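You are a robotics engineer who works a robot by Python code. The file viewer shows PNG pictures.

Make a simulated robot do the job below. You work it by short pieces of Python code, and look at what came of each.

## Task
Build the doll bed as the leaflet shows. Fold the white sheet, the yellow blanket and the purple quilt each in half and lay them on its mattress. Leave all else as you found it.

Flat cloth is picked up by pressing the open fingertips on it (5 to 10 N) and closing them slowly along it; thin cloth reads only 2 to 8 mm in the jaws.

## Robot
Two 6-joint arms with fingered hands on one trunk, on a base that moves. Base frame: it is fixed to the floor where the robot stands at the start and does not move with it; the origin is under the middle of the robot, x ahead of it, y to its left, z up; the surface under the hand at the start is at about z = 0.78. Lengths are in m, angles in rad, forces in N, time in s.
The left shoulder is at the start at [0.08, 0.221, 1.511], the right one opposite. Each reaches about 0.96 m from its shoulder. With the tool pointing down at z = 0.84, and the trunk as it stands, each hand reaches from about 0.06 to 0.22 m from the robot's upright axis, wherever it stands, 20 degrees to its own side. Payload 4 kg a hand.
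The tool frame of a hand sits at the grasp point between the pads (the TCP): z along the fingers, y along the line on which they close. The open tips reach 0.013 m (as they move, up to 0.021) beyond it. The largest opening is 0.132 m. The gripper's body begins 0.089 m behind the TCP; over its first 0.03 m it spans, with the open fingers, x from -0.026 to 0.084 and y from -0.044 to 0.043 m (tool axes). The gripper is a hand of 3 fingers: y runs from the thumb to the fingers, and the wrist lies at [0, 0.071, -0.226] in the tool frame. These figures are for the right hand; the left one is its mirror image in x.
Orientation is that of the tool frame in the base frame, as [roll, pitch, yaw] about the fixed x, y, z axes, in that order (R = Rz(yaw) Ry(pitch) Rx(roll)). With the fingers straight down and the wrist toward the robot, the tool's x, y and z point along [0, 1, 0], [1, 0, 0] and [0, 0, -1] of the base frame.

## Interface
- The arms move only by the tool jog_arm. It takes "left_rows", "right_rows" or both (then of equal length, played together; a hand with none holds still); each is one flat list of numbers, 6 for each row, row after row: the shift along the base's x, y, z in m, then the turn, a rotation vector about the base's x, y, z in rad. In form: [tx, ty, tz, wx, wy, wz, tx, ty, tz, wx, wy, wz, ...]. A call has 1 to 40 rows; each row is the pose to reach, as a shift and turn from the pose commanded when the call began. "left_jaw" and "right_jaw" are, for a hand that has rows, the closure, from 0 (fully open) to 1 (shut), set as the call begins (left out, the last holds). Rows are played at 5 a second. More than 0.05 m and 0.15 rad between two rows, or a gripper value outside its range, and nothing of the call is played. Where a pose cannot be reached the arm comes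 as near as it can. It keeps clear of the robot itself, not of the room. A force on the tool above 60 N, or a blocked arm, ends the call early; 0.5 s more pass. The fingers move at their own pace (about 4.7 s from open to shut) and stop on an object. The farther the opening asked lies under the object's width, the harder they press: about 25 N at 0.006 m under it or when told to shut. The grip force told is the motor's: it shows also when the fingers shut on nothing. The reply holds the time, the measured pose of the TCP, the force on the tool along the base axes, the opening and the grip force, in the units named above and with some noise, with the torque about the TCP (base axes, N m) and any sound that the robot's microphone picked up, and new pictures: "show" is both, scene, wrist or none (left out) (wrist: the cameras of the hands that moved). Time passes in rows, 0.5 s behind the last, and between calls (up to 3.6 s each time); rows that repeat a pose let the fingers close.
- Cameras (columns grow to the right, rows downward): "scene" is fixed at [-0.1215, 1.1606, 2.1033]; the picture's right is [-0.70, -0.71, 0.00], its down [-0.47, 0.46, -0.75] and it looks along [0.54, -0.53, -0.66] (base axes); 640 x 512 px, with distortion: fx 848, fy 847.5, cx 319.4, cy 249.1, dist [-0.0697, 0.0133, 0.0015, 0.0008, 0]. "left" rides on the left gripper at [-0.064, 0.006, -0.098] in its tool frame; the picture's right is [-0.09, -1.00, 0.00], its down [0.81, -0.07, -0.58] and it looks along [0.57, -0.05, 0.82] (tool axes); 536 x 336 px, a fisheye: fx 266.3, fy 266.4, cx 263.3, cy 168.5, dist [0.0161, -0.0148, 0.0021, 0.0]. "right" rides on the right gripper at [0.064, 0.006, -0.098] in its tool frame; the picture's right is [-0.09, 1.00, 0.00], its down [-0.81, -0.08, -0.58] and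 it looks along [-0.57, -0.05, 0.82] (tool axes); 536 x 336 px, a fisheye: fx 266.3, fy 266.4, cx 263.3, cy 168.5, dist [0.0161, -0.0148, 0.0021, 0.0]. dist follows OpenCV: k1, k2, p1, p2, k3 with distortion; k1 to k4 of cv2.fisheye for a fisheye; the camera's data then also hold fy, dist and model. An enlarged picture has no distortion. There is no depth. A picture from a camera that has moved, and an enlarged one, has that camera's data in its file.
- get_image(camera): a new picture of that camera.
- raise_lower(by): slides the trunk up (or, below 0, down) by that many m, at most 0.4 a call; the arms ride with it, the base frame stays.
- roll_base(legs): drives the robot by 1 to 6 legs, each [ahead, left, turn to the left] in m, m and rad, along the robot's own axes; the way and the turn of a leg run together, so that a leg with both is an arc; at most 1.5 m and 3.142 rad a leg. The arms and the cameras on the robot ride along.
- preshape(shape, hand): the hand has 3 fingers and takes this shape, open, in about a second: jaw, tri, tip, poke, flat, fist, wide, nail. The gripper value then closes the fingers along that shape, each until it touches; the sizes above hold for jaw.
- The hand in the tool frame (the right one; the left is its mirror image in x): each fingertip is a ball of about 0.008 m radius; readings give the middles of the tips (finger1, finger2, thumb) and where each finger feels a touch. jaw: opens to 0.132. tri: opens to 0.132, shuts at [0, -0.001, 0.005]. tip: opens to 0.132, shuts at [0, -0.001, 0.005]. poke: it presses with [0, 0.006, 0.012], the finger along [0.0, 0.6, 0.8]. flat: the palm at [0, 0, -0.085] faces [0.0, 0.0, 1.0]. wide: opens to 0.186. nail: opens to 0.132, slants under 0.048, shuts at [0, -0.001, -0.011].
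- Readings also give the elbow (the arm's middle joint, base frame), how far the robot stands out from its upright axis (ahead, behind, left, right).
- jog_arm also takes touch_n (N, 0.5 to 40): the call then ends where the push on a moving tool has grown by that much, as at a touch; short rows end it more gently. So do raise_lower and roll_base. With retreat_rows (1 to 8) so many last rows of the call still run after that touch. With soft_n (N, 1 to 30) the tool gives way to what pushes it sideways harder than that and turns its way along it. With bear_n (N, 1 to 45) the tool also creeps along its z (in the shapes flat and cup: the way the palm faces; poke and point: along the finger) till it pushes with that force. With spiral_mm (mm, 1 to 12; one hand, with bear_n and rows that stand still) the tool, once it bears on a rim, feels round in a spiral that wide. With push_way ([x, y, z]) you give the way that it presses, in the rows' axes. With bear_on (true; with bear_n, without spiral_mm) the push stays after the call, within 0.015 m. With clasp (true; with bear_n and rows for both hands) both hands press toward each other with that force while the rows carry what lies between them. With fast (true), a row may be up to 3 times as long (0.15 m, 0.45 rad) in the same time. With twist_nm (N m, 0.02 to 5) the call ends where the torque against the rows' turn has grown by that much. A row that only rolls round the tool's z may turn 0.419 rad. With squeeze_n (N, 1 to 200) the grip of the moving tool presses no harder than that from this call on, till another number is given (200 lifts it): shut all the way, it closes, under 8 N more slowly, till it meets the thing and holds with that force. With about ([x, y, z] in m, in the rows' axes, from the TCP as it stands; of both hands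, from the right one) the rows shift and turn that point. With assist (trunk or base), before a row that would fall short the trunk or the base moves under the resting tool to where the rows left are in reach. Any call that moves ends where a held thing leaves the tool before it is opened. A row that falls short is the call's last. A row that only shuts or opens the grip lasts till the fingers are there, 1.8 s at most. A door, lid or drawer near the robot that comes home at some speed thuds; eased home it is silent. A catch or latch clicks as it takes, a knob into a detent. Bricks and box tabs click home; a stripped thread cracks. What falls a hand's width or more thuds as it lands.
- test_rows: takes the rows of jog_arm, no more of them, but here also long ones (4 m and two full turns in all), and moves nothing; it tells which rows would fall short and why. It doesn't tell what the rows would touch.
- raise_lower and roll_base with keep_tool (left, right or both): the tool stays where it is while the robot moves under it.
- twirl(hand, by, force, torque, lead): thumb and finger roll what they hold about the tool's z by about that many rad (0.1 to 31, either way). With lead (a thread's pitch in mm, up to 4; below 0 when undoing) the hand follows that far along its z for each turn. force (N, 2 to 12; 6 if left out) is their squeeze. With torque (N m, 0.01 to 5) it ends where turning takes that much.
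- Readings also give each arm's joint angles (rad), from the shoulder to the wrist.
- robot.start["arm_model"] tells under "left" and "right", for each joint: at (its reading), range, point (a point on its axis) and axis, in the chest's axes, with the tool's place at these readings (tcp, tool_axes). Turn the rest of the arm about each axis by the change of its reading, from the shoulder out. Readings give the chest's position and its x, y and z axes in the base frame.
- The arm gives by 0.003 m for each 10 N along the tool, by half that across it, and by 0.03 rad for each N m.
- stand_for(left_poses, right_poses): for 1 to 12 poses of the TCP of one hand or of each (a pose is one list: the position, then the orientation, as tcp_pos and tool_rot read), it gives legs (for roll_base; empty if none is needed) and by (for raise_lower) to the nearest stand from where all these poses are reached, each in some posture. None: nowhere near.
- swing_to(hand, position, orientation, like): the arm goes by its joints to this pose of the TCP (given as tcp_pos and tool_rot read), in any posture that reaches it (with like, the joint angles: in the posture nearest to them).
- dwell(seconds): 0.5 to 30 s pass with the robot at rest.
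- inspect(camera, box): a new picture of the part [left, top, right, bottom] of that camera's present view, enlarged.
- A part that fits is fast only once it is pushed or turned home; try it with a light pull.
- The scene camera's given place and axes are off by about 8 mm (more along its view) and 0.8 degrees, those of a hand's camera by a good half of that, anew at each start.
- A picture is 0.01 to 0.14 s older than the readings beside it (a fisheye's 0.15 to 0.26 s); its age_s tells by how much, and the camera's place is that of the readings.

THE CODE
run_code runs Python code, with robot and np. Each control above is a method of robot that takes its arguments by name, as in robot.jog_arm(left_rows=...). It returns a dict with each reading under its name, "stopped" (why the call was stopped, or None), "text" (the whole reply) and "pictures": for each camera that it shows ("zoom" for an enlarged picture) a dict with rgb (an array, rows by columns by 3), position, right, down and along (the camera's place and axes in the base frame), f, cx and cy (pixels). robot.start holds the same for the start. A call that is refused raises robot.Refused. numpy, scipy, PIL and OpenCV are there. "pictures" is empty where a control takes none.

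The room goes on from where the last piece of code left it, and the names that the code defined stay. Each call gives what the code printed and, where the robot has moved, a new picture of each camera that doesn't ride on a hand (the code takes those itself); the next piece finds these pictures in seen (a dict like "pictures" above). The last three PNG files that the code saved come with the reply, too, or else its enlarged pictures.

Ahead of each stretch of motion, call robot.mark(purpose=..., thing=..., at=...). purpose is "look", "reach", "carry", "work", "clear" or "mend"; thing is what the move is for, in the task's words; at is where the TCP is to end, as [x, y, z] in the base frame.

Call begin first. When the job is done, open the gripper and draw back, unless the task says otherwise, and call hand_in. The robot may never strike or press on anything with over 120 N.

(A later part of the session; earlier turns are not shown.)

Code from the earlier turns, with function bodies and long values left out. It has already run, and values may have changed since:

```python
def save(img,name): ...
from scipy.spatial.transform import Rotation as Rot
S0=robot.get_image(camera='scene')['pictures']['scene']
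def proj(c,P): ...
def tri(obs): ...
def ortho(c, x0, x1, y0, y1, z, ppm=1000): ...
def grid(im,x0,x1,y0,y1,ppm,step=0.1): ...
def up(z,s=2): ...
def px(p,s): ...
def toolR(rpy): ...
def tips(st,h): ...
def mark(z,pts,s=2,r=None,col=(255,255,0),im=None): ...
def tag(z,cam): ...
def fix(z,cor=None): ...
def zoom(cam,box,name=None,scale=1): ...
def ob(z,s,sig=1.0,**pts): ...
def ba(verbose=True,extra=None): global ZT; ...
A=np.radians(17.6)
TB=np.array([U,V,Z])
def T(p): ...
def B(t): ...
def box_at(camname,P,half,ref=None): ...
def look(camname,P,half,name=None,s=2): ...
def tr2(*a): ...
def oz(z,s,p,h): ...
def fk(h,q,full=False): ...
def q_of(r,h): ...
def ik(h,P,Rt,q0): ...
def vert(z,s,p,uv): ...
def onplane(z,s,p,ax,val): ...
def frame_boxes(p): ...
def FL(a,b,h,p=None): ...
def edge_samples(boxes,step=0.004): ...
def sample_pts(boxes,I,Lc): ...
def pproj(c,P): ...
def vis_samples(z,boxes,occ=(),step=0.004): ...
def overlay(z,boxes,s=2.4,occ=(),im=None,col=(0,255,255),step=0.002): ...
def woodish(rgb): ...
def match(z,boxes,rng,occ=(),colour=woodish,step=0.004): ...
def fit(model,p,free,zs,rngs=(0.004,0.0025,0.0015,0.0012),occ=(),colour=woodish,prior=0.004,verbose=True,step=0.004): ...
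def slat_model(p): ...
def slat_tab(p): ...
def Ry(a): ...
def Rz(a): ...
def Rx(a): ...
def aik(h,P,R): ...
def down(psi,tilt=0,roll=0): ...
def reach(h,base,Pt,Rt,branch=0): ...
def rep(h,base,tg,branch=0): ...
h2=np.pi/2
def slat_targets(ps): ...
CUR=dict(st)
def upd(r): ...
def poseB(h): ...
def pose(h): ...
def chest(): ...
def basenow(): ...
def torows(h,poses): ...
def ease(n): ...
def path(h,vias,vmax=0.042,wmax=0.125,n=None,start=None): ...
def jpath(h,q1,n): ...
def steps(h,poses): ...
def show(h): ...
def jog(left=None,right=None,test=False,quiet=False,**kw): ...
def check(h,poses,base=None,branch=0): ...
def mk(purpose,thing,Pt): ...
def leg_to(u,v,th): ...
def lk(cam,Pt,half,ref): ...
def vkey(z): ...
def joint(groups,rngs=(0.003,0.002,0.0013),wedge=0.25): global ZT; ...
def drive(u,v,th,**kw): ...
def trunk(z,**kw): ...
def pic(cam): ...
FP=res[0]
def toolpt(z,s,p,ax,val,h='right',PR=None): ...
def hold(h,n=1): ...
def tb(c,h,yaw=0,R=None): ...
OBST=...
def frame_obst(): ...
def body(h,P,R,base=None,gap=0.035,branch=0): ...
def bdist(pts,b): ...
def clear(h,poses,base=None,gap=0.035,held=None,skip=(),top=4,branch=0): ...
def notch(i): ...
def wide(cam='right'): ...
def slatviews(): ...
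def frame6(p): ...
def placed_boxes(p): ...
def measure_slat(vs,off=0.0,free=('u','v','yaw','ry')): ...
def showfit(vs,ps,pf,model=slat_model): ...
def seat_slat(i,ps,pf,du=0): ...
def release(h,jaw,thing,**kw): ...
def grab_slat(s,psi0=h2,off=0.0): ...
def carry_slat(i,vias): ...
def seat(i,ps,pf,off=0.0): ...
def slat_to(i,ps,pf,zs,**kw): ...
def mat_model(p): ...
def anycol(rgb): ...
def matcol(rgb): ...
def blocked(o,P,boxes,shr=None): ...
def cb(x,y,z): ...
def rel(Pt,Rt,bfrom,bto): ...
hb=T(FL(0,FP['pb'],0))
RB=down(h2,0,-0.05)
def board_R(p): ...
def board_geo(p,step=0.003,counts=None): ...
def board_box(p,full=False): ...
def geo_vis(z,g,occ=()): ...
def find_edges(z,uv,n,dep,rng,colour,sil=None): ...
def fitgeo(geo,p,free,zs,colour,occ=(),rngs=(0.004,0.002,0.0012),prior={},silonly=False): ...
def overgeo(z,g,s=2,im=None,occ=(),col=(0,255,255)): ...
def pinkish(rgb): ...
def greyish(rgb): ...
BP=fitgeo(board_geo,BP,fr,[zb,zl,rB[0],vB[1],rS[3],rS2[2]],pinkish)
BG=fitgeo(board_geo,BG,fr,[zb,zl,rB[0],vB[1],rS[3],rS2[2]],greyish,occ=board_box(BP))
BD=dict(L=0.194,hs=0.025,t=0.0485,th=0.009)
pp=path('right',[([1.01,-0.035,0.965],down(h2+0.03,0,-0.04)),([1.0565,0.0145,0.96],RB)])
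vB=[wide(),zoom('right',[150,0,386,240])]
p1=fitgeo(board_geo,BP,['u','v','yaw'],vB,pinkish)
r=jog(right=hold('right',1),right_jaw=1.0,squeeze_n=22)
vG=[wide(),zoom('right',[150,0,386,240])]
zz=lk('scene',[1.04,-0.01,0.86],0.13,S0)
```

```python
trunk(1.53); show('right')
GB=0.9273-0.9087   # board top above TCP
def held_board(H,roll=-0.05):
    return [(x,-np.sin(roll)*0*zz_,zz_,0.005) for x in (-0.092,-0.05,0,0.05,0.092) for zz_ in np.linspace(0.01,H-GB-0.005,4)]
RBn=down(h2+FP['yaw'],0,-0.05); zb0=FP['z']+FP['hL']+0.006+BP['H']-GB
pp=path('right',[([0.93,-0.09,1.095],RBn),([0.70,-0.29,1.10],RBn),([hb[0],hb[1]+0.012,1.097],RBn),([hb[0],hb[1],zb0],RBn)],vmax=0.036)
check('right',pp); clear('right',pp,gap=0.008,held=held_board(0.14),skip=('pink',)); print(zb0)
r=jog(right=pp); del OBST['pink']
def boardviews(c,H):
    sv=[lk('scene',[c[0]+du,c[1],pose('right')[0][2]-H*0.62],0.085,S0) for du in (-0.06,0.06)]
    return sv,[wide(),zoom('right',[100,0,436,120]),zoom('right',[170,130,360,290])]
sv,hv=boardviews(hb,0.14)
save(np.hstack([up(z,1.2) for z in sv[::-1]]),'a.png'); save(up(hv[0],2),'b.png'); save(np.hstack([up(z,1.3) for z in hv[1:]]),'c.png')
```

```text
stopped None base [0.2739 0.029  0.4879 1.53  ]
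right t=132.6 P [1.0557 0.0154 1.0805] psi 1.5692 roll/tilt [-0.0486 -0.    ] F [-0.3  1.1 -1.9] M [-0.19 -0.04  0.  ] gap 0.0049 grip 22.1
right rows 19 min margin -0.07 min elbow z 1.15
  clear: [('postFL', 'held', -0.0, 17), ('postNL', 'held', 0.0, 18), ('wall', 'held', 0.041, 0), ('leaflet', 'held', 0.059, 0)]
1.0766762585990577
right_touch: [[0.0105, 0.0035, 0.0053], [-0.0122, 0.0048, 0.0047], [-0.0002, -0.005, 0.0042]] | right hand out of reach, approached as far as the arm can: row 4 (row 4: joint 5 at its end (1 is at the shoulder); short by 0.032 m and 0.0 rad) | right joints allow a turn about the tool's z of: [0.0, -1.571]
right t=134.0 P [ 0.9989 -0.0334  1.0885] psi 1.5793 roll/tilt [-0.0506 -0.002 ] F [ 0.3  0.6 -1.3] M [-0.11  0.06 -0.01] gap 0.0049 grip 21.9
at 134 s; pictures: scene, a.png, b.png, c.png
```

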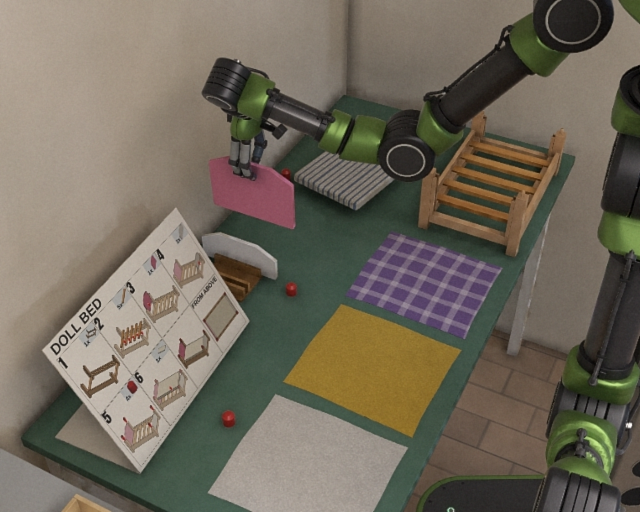

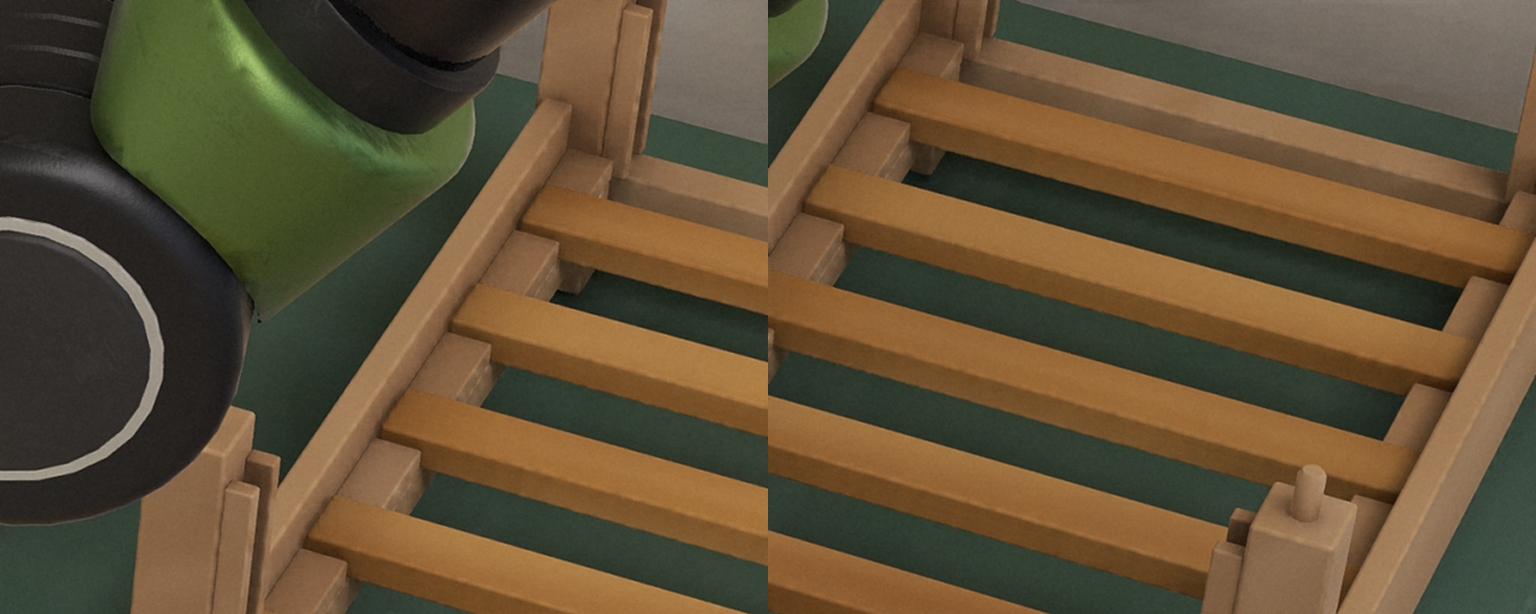

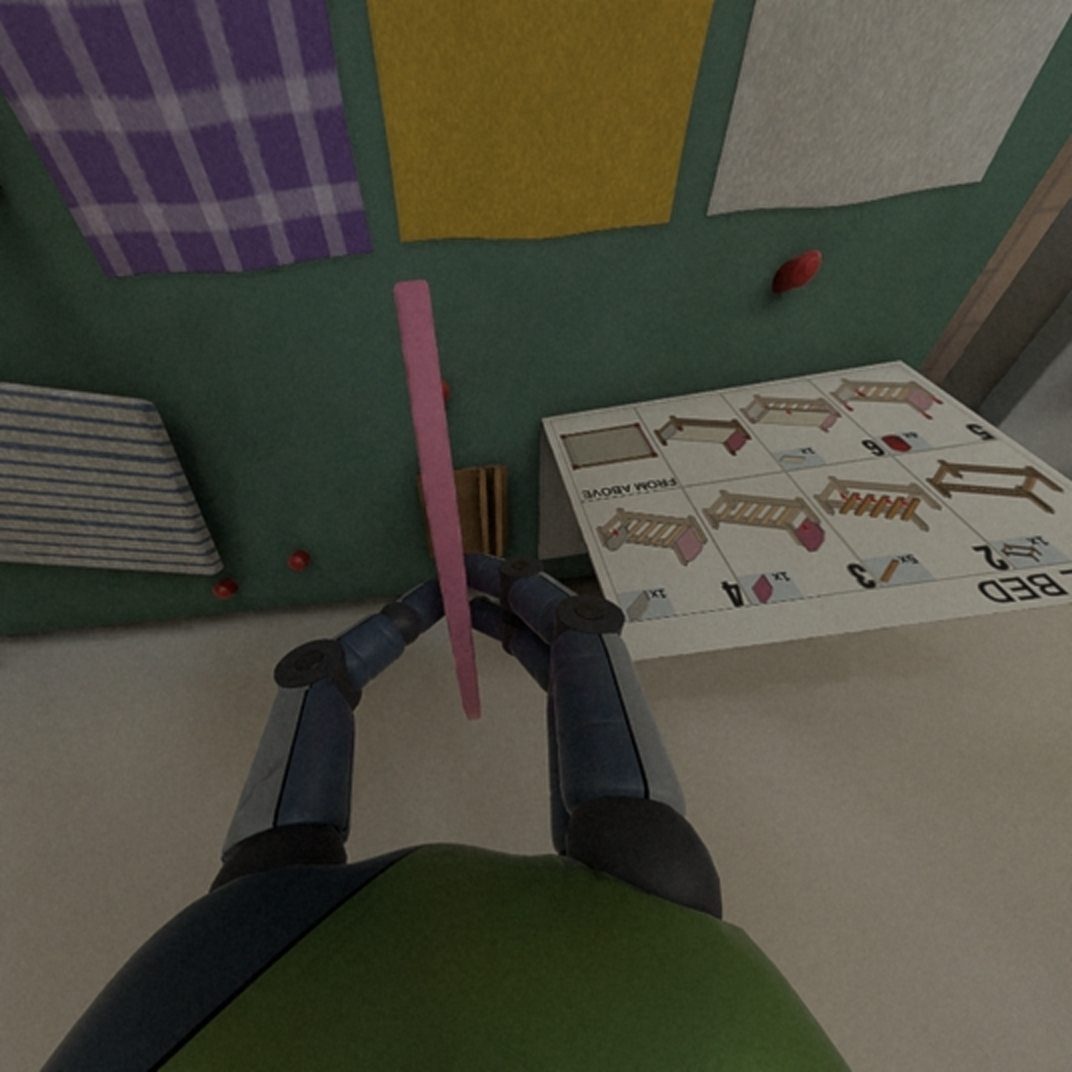

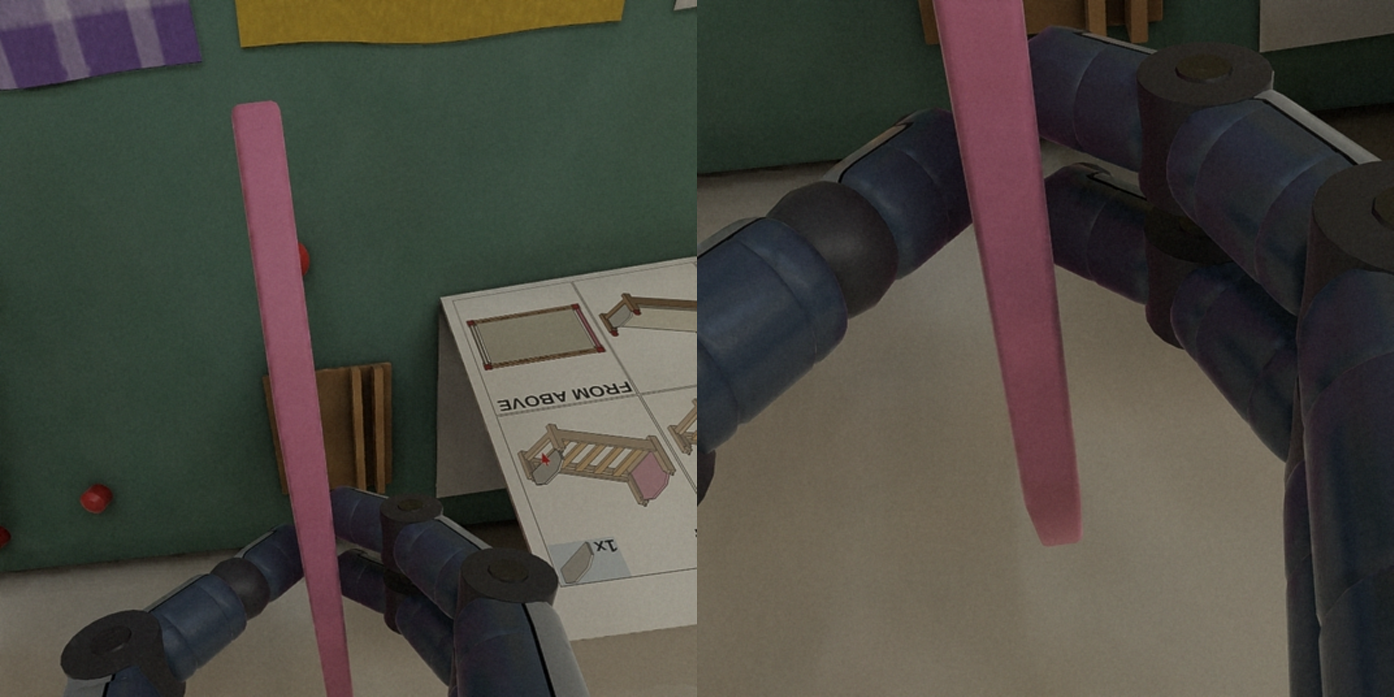

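```python
pp=path('right',[([0.93,-0.085,1.045],RBn),([0.80,-0.19,1.04],RBn),([0.68,-0.30,1.085],RBn),([hb[0]+0.002,hb[1]+0.02,1.097],RBn),([hb[0],hb[1],zb0],RBn)],vmax=0.036)
print([round(reach('right',basenow(),*p)[1],2) for p in pp]); clear('right',pp,gap=0.008,held=held_board(0.14))
r=jog(right=pp,test=True)
print(B(pp[-1][0]+np.array(CUR['right_fingertips'])@pp[-1][1].T))
szz=lk('scene',[1.0,-0.033,1.03],0.11,S0)
P,R=pose('right'); pb0=dict(BP,u=P[0],v=P[1]-0.001,z=P[2]+GB,yaw=0.01,rx=0,ry=0)
pb1=fitgeo(board_geo,pb0,['u','v','z','yaw','rx','ry'],hv+[szz],pinkish)
save(overgeo(szz,board_geo(pb1)),'a.png')
```

```text
[np.float64(0.01), np.float64(0.02), np.float64(0.03), np.float64(0.03), np.float64(0.03), np.float64(0.04), np.float64(0.05), np.float64(0.07), np.float64(0.1), np.float64(0.13), np.float64(0.15), np.float64(0.17), np.float64(0.2), np.float64(0.17), np.float64(0.15), np.float64(0.16), np.float64(0.21), np.float64(0.24)]
  clear: [('postFL', 'held', -0.0, 16), ('postNL', 'held', 0.0, 17), ('grey', 'held', 0.061, 3), ('wall', 'held', 0.097, 0)]
every row is in reach
right fingertips at the last pose, as now bent (base frame): [[0.707, -0.177, 1.072], [0.729, -0.169, 1.072], [0.724, -0.192, 1.073]]
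[[ 0.7058 -0.176   1.072 ]
 [ 0.7299 -0.1683  1.0717]
 [ 0.7248 -0.1915  1.0726]]
n [272, 230, 151, 196] med 0.47 {'u': 0.9979, 'v': -0.0328, 'z': 1.1095, 'yaw': 0.0244, 'rx': -0.0083, 'ry': -0.0098}
at 134 s; pictures: scene, a.png
```

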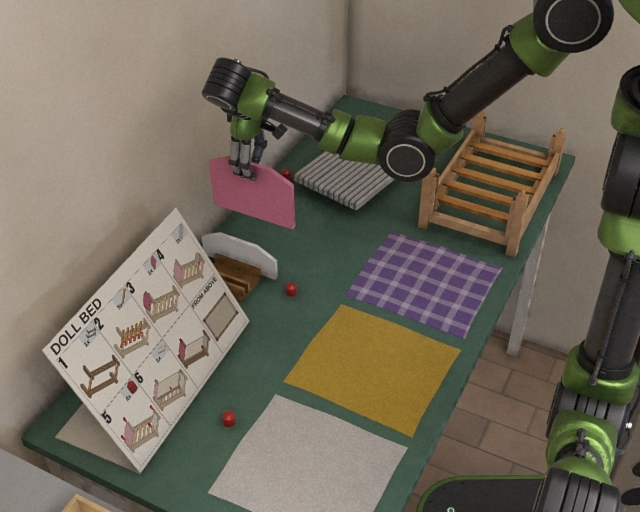

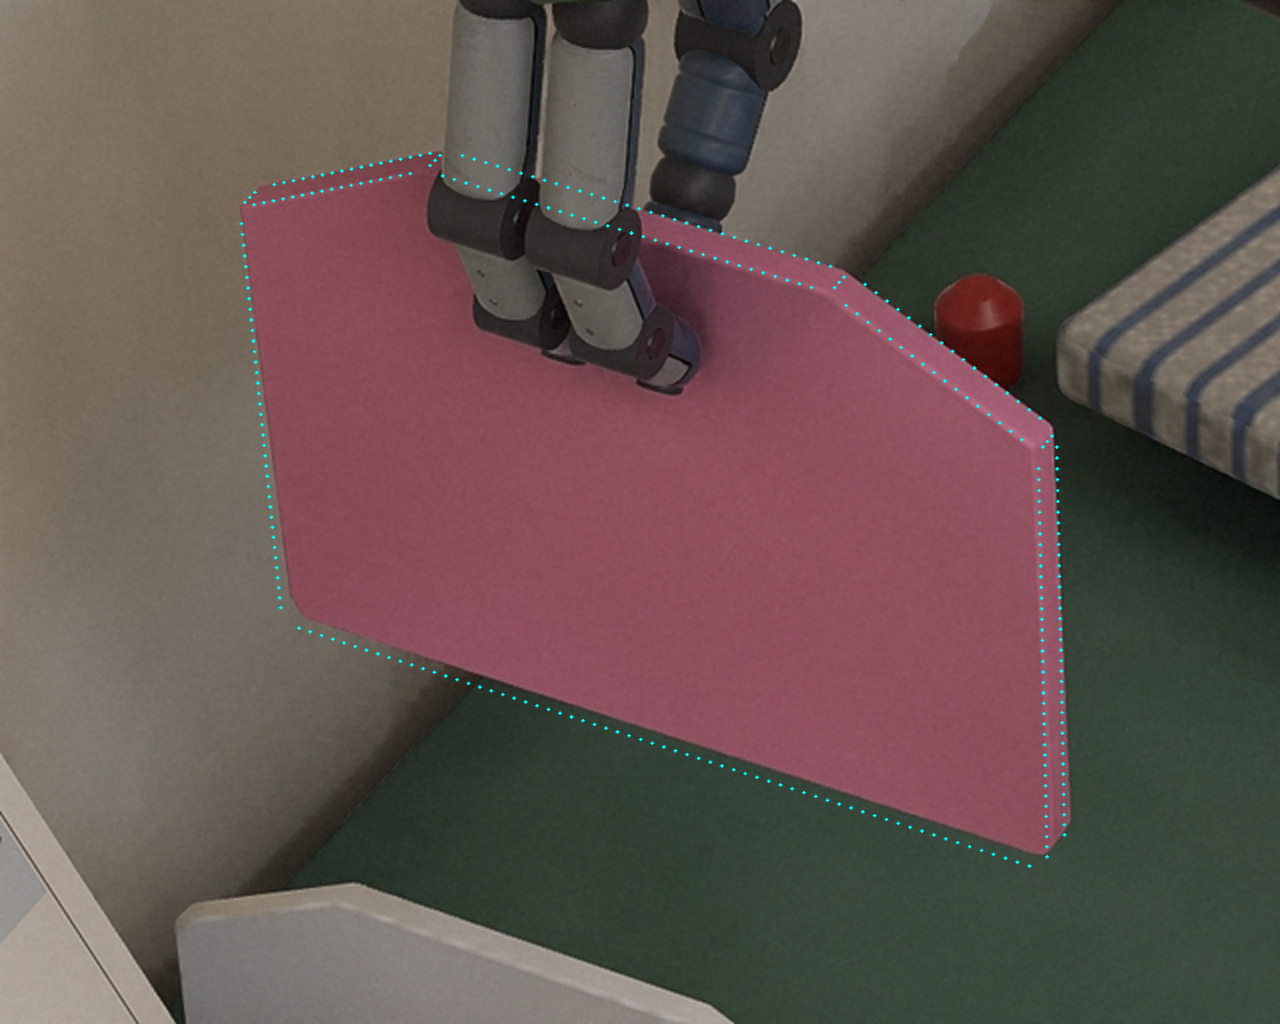

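```python
def measure_board(p0,sv,hv,colour,rngs=(0.007,0.004,0.002,0.0012),occ=()):
    ph=fitgeo(board_geo,p0,['u','v','z','yaw','ry'],hv,colour,silonly=True,rngs=(0.003,0.0015,0.001),prior={'z':0.001,'ry':0.005})
    psn=fitgeo(board_geo,ph,['u','z','rx','ry'],sv,colour,rngs=rngs,silonly=True,occ=occ)
    return ph,psn
ph,psn=measure_board(dict(pb1,rx=-0.03),[szz],hv,pinkish)
save(overgeo(szz,board_geo(psn)),'a.png'); save(overgeo(hv[1],board_geo(ph)),'b.png')
```

```text
n [138, 92, 96] med 0.36 {'u': 1.0029, 'v': -0.0324, 'z': 1.1121, 'yaw': 0.017, 'ry': 0.0674}
n [194] med 0.19 {'u': 0.9989, 'z': 1.1097, 'rx': -0.038, 'ry': -0.0007}
at 134 s; pictures: a.png, b.png
```

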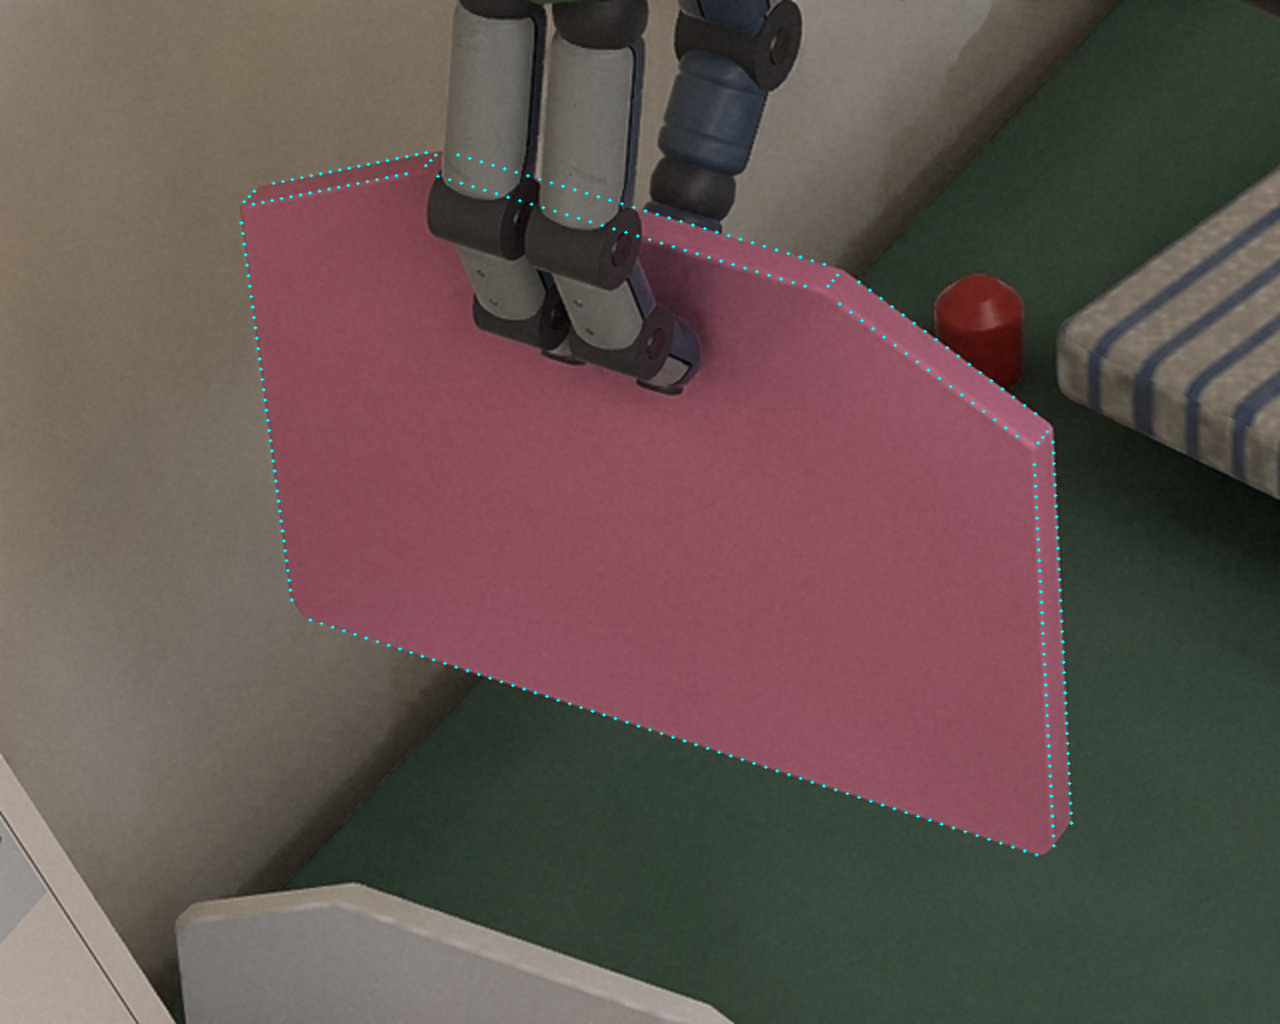

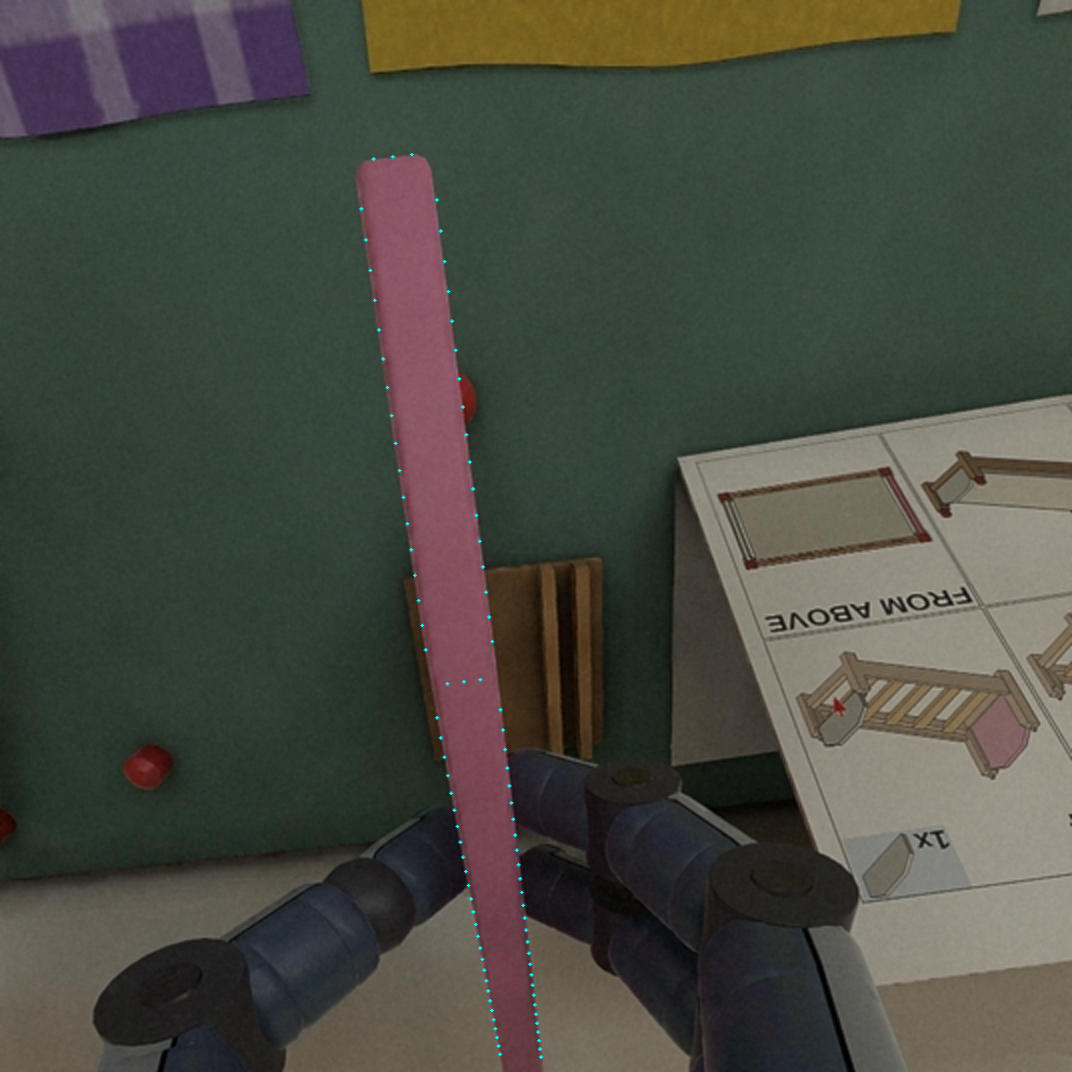

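```python
def measure_board(p0,sv,hv,colour,rngs=(0.005,0.0025,0.0012),occ=()):
    ph=fitgeo(board_geo,p0,['v','yaw'],hv,colour,silonly=True,rngs=(0.003,0.0015,0.001))
    psn=fitgeo(board_geo,ph,['u','z','rx','ry'],sv,colour,rngs=rngs,silonly=True,occ=occ)
    ph=fitgeo(board_geo,psn,['u','v','yaw'],hv,colour,silonly=True,rngs=(0.002,0.001))
    return ph,psn
ph,psn=measure_board(psn,[szz],hv,pinkish)
def board_target(p,ct,ztop,yaw):
    """tool pose that puts the held board p upright with its top middle at (ct,ztop)"""
    P,R=pose('right'); Rb_=TB@board_R(p); dR=Rz(yaw)@Rb_.T
    return np.array([ct[0],ct[1],ztop])+dR@(P-np.array([p['u'],p['v'],p['z']])),dR@R
Pt,Rt=board_target(psn,hb,FP['z']+FP['hL']+0.006+BP['H'],FP['yaw']); print(Pt)
pp=path('right',[([0.93,-0.085,1.045],RBn),([0.80,-0.19,1.04],Rt),([0.68,-0.30,1.085],Rt),(Pt+[0.002,0.02,0.02],Rt),(Pt,Rt)],vmax=0.036)
ms=[round(float(reach('right',basenow(),*p)[1]),2) for p in pp]; print(ms); assert min(ms)>0
r=jog(right=pp)
sv,hv=boardviews(hb,0.16)
save(np.hstack([up(z,1.2) for z in sv[::-1]]),'a.png'); save(up(hv[0],2),'b.png'); save(np.hstack([up(z,1.3) for z in hv[1:]]),'c.png')
```

```text
n [128, 95, 89] med 0.71 {'v': -0.0325, 'yaw': 0.0204}
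n [194] med 0.1 {'u': 0.9988, 'z': 1.1095, 'rx': -0.0387, 'ry': -0.0035}
n [129, 96, 90] med 0.66 {'u': 0.9987, 'v': -0.0325, 'yaw': 0.0196}
[ 0.6325 -0.3909  1.0743]
[0.01, 0.02, 0.03, 0.03, 0.03, 0.03, 0.04, 0.06, 0.09, 0.11, 0.13, 0.15, 0.17, 0.18, 0.16, 0.18, 0.23, 0.26]
right_touch: [[0.0111, 0.0046, 0.0054], [-0.0119, 0.0039, 0.0043], [0.0008, -0.0044, 0.0046]] | right joints allow a turn about the tool's z of: [0.698, -0.349]
right t=139.1 P [ 0.6325 -0.3914  1.0738] psi 1.5639 roll/tilt [-0.0876  0.003 ] F [-0.2 -0.  -0.3] M [ 0.01 -0.03  0.02] gap 0.0053 grip 21.6
at 139 s; pictures: scene, a.png, b.png, c.png
```

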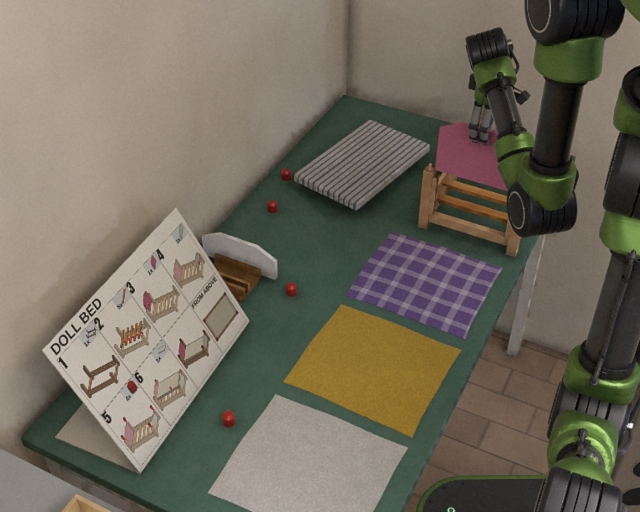

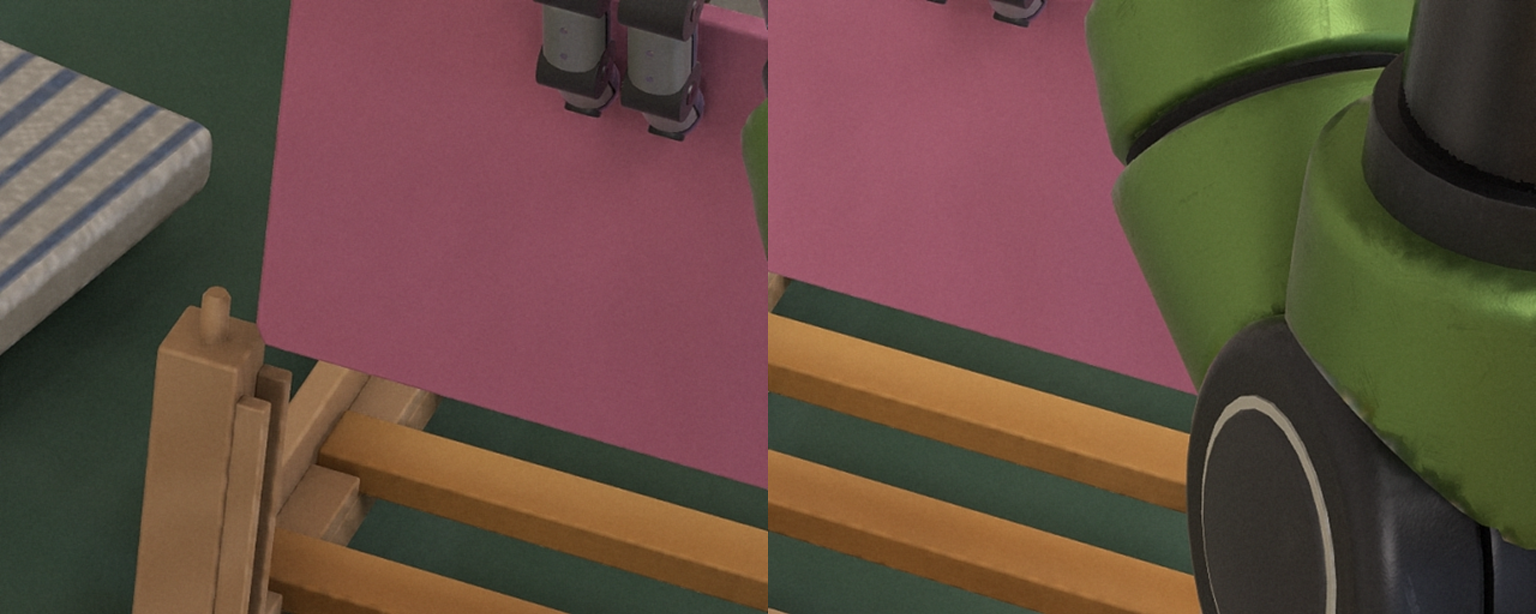

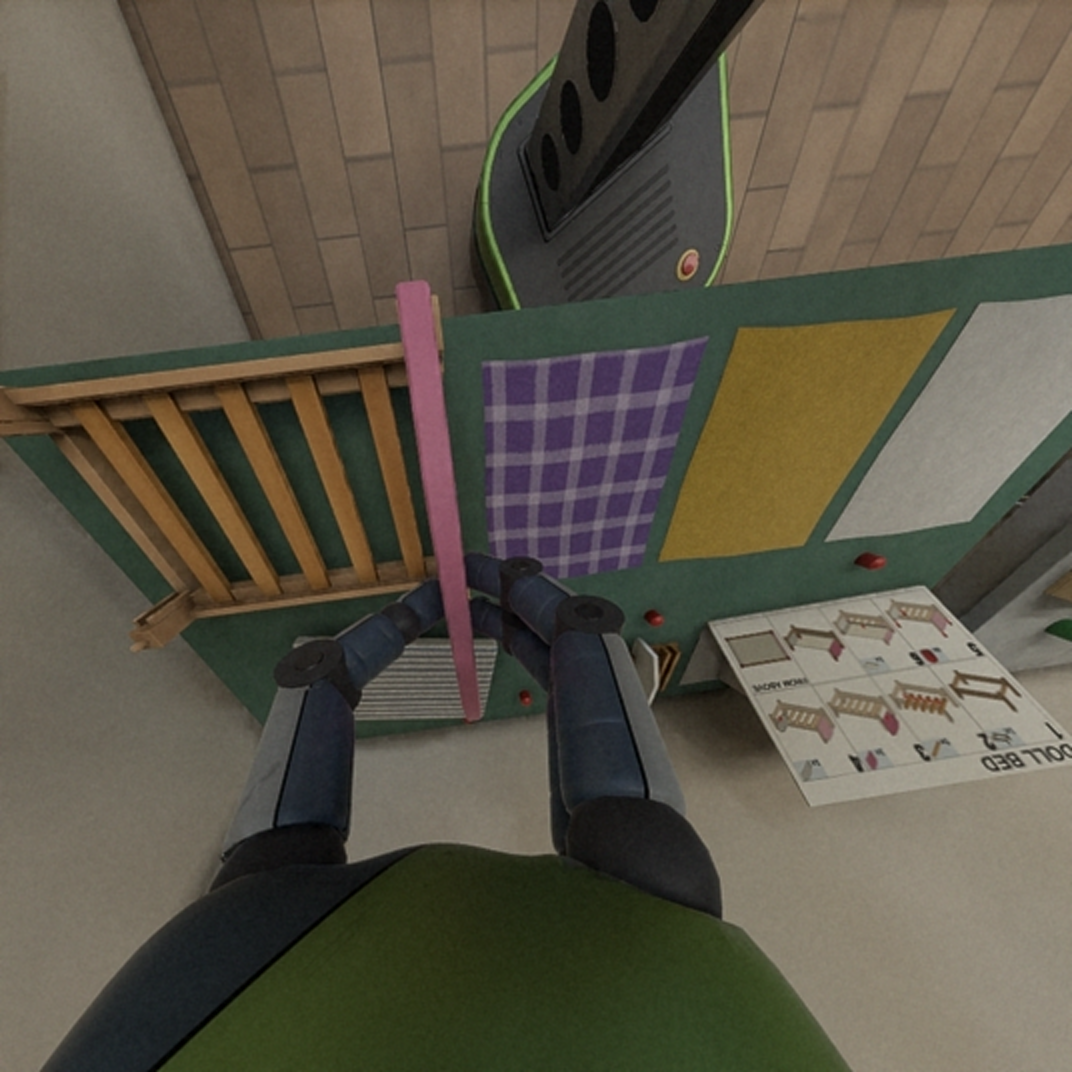

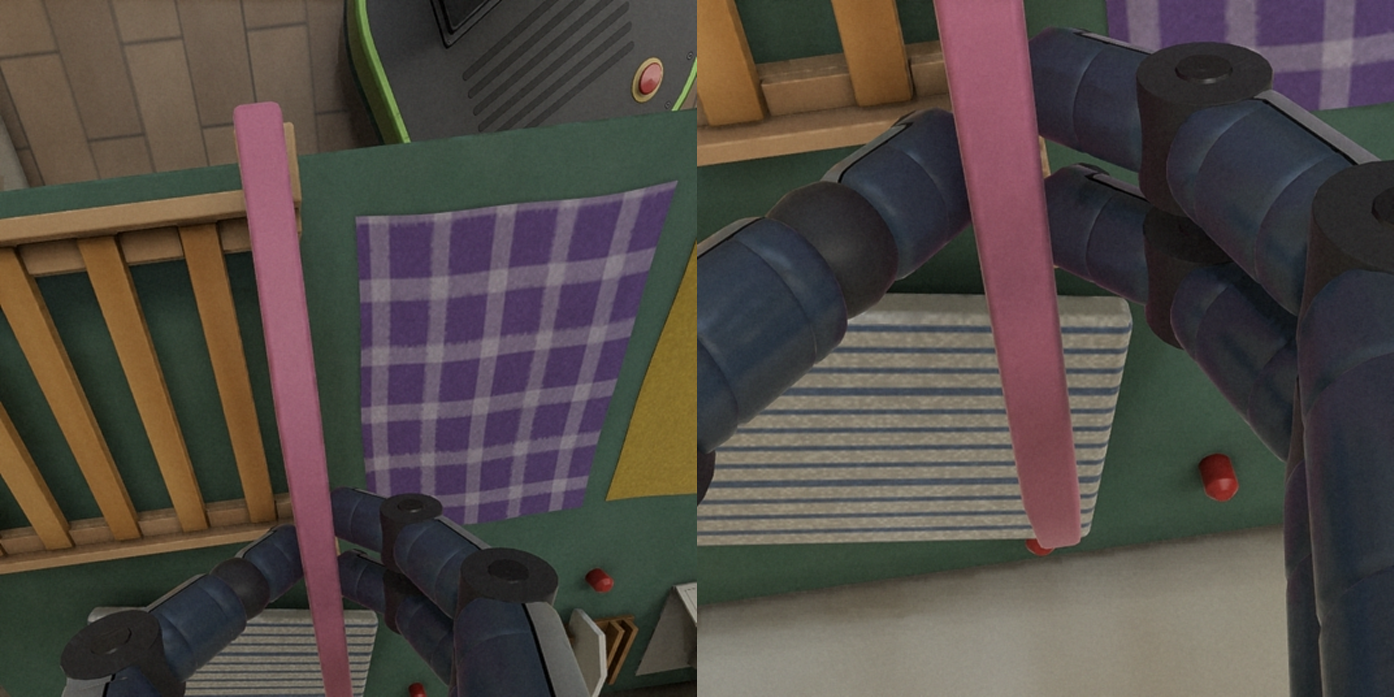

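```python
def frame_all(p): return frame_boxes(p)+placed_boxes(p)
def carry_model(p,PR0):
    P0,R0_=PR0; P,R=pose('right'); dR=R@R0_.T; c=P+dR@(np.array([p['u'],p['v'],p['z']])-P0)
    e=Rot.from_matrix(dR@TB@board_R(p)).as_euler('xyz')
    return dict(p,u=c[0],v=c[1],z=c[2],rx=e[0],ry=e[1],yaw=e[2])
def board_state(p0,c,sb,colour,sv=None):
    H=p0['H']
    sv=[lk('scene',[c[0]+0.04,c[1],p0['z']-H*0.55],0.11,S0),lk('scene',[c[0]+0.1,c[1],0.90],0.08,S0),lk('scene',[c[0]-0.06,c[1],p0['z']-H*0.7],0.1,S0)]
    hv=[wide(),zoom('right',[100,0,436,120]),zoom('right',[170,130,360,290])]
    occ=[b for b in frame_boxes(FP)]
    ph,psn=measure_board(p0,sv,hv,colour,occ=occ)
    pf=fit(frame_all,FP,['u','v','z','yaw'],hv,occ=board_box(ph),rngs=(0.0025,0.0012))
    pfs=fit(frame_all,FP,['u','z'],sv,occ=board_box(psn),rngs=(0.0025,0.0012))
    Rb_=board_R(ph)
    for nm,p,f in (('hand',ph,pf),('scene',psn,pfs)):
        out=[]
        for sa in (-1,1):
            q=B([p['u'],p['v'],p['z']])+board_R(p)@[sa*0.097,0,-H]; out.append((q-FL(sa*0.097,sb*FP['pb'],0,f))@Rz(A+f['yaw']))
        print(nm,'bottom near',out[0],'far',out[1],'rx %.4f ry %.4f'%(p['rx'],p['ry']))
    save(overgeo(sv[0],board_geo(psn),im=overlay(sv[0],frame_all(pfs),2,occ=board_box(psn)),col=(255,255,0)),'a.png')
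    save(overgeo(hv[1],board_geo(ph),im=overlay(hv[1],frame_all(pf),2,occ=board_box(ph)),col=(255,255,0)),'b.png')
    return ph,psn,pf,pfs
P,R=pose('right'); p0=dict(psn,u=P[0],v=P[1],z=P[2]+0.0207,rx=0,ry=0,yaw=0.005)
ph,psn,pf,pfs=board_state(p0,hb,1,pinkish)
```

```text
n [136, 95, 91] med 0.87 {'v': -0.3914, 'yaw': 0.0041}
n [129, 46, 55] med 0.13 {'u': 0.6323, 'z': 1.0938, 'rx': -0.0034, 'ry': -0.0016}
n [136, 96, 93] med 0.92 {'u': 0.6324, 'v': -0.3914, 'yaw': 0.0038}
n [1610, 889, 137] med 0.54 {'u': 0.6332, 'v': -0.5723, 'z': 0.7803, 'yaw': 0.0065}
n [265, 342, 224] med 0.77 {'u': 0.6333, 'z': 0.7828}
hand bottom near [0.0005 0.0005 0.1734] far [0.0005 0.     0.1737] rx -0.0034 ry -0.0016
scene bottom near [ 0.0005 -0.0007  0.1709] far [ 0.0005 -0.0013  0.1712] rx -0.0034 ry -0.0016
at 139 s; pictures: a.png, b.png
```

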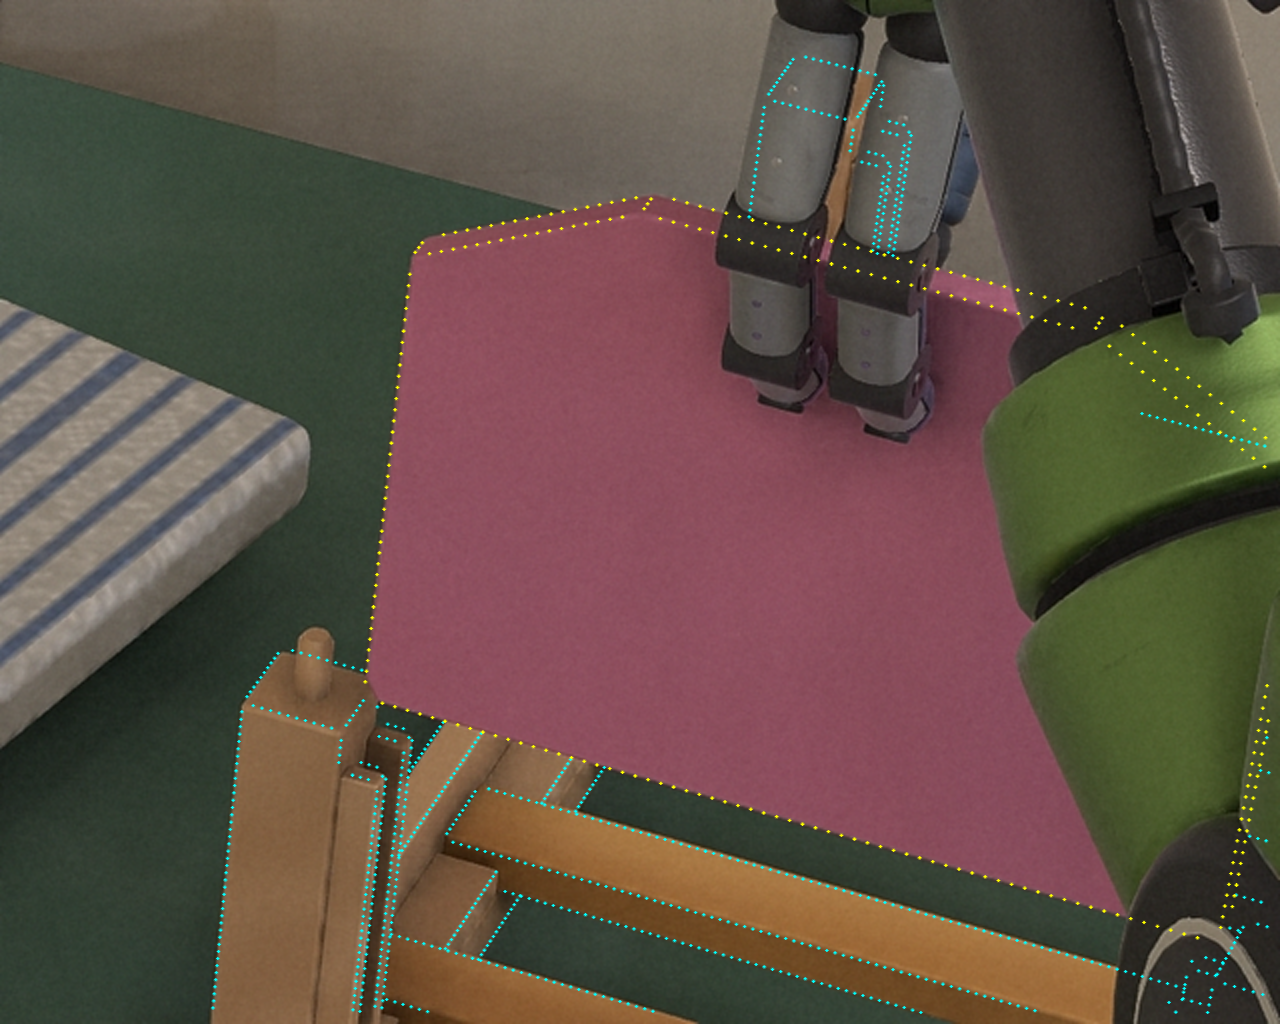

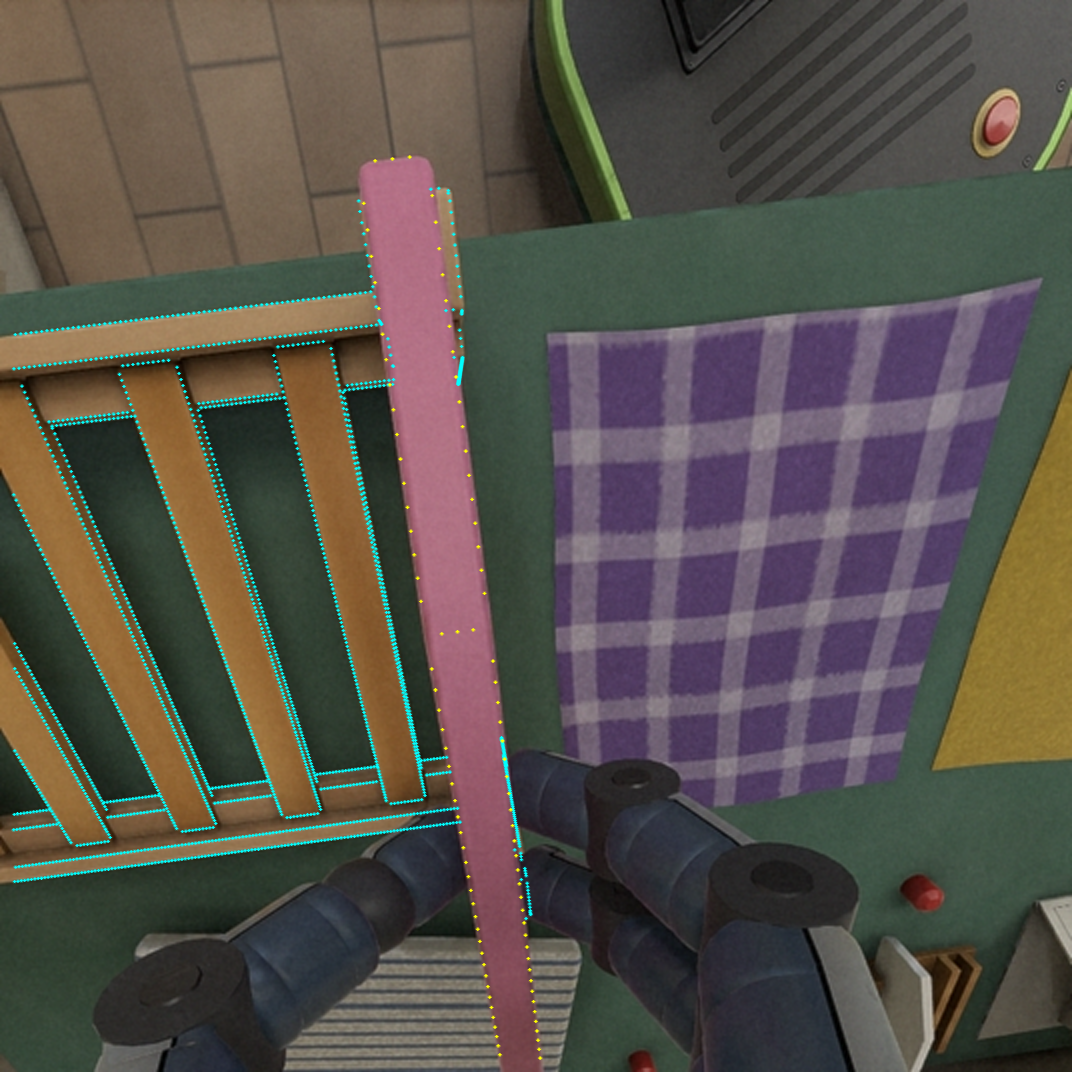

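```python
P,R=pose('right'); dR=Rz(0.002); Pn=P+[-0.0005,0.0002,0]
r=jog(right=[(Pn+[0,0,-d],dR@R) for d in (0.002,0.006,0.010,0.014,0.018,0.022,0.027,0.032)],touch_n=3)
z1=lk('scene',[0.72,-0.39,0.95],0.07,S0); save(up(z1,1.6),'a.png')
```

```text
right_touch: [[0.0114, 0.0033, 0.0045], [-0.0123, 0.0031, 0.0044], [-0.0005, -0.0054, 0.0037]] | right joints allow a turn about the tool's z of: [0.698, -0.349]
right t=141.2 P [ 0.6316 -0.3913  1.0416] psi 1.5640 roll/tilt [-0.0886  0.002 ] F [ 0.3  0.  -1. ] M [-0.01  0.04  0.  ] gap 0.0049 grip 21.9
at 141 s; pictures: scene, a.png
```

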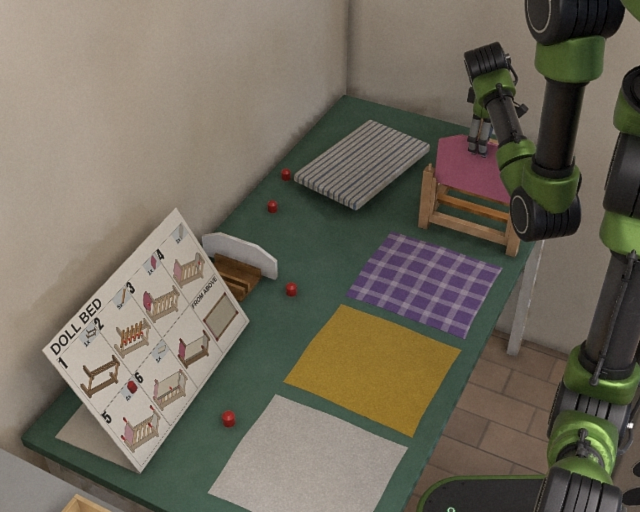

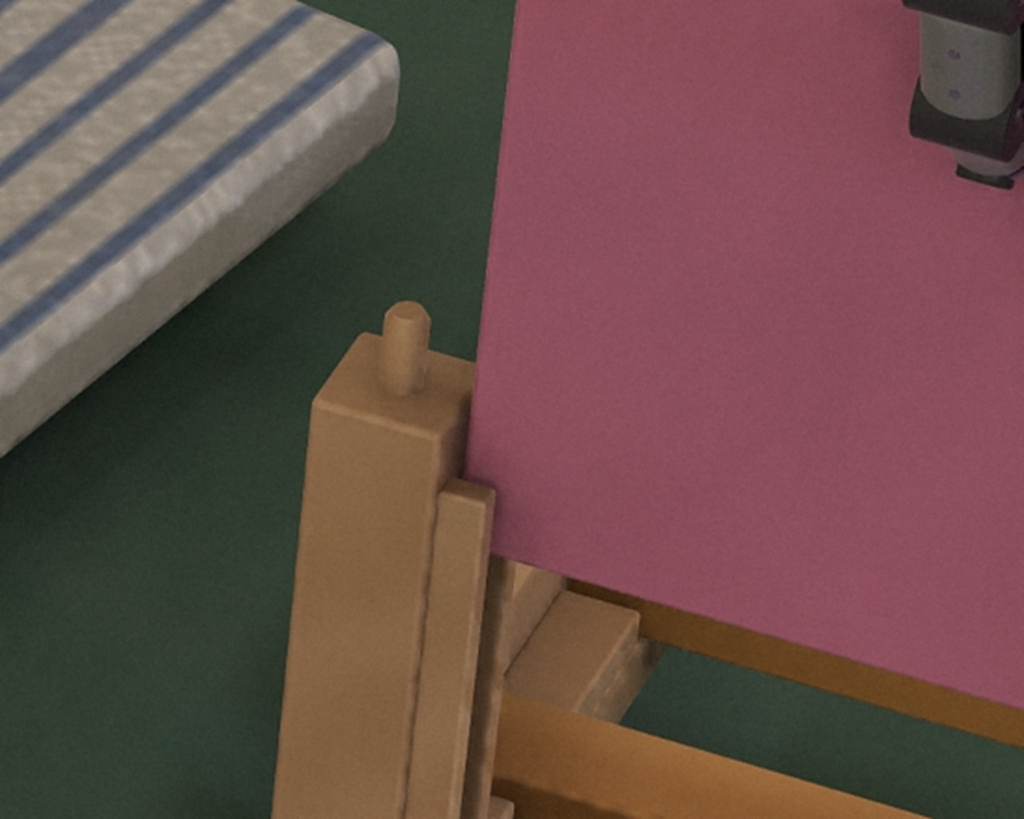

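```python
P,R=pose('right')
pp=[(P+[0.0003,0,-d],R) for d in np.linspace(0.005,0.098,20)]; assert check('right',pp)
r=jog(right=pp,touch_n=5)
z1=lk('scene',[0.65,-0.39,0.88],0.12,S0); save(up(z1,1.8),'a.png')
```

```text
right rows 20 min margin 0.34 min elbow z 1.16
STOPPED: stopped in row 20 (right hand): the force on the tool changed by as much as was asked; the commanded pose now lies on the row's line, as far along as the tool got
right_touch: [[0.0109, 0.0031, 0.0055], [-0.0121, 0.0038, 0.0035], [0.0004, -0.005, 0.004]] | right joints allow a turn about the tool's z of: [1.047, -0.349]
right t=146.0 P [ 0.6315 -0.3914  0.9495] psi 1.5639 roll/tilt [-0.0886  0.003 ] F [ 0.5  1.1 -0.2] M [-0.17  0.04  0.01] gap 0.0053 grip 22.5
at 146 s; pictures: scene, a.png
```

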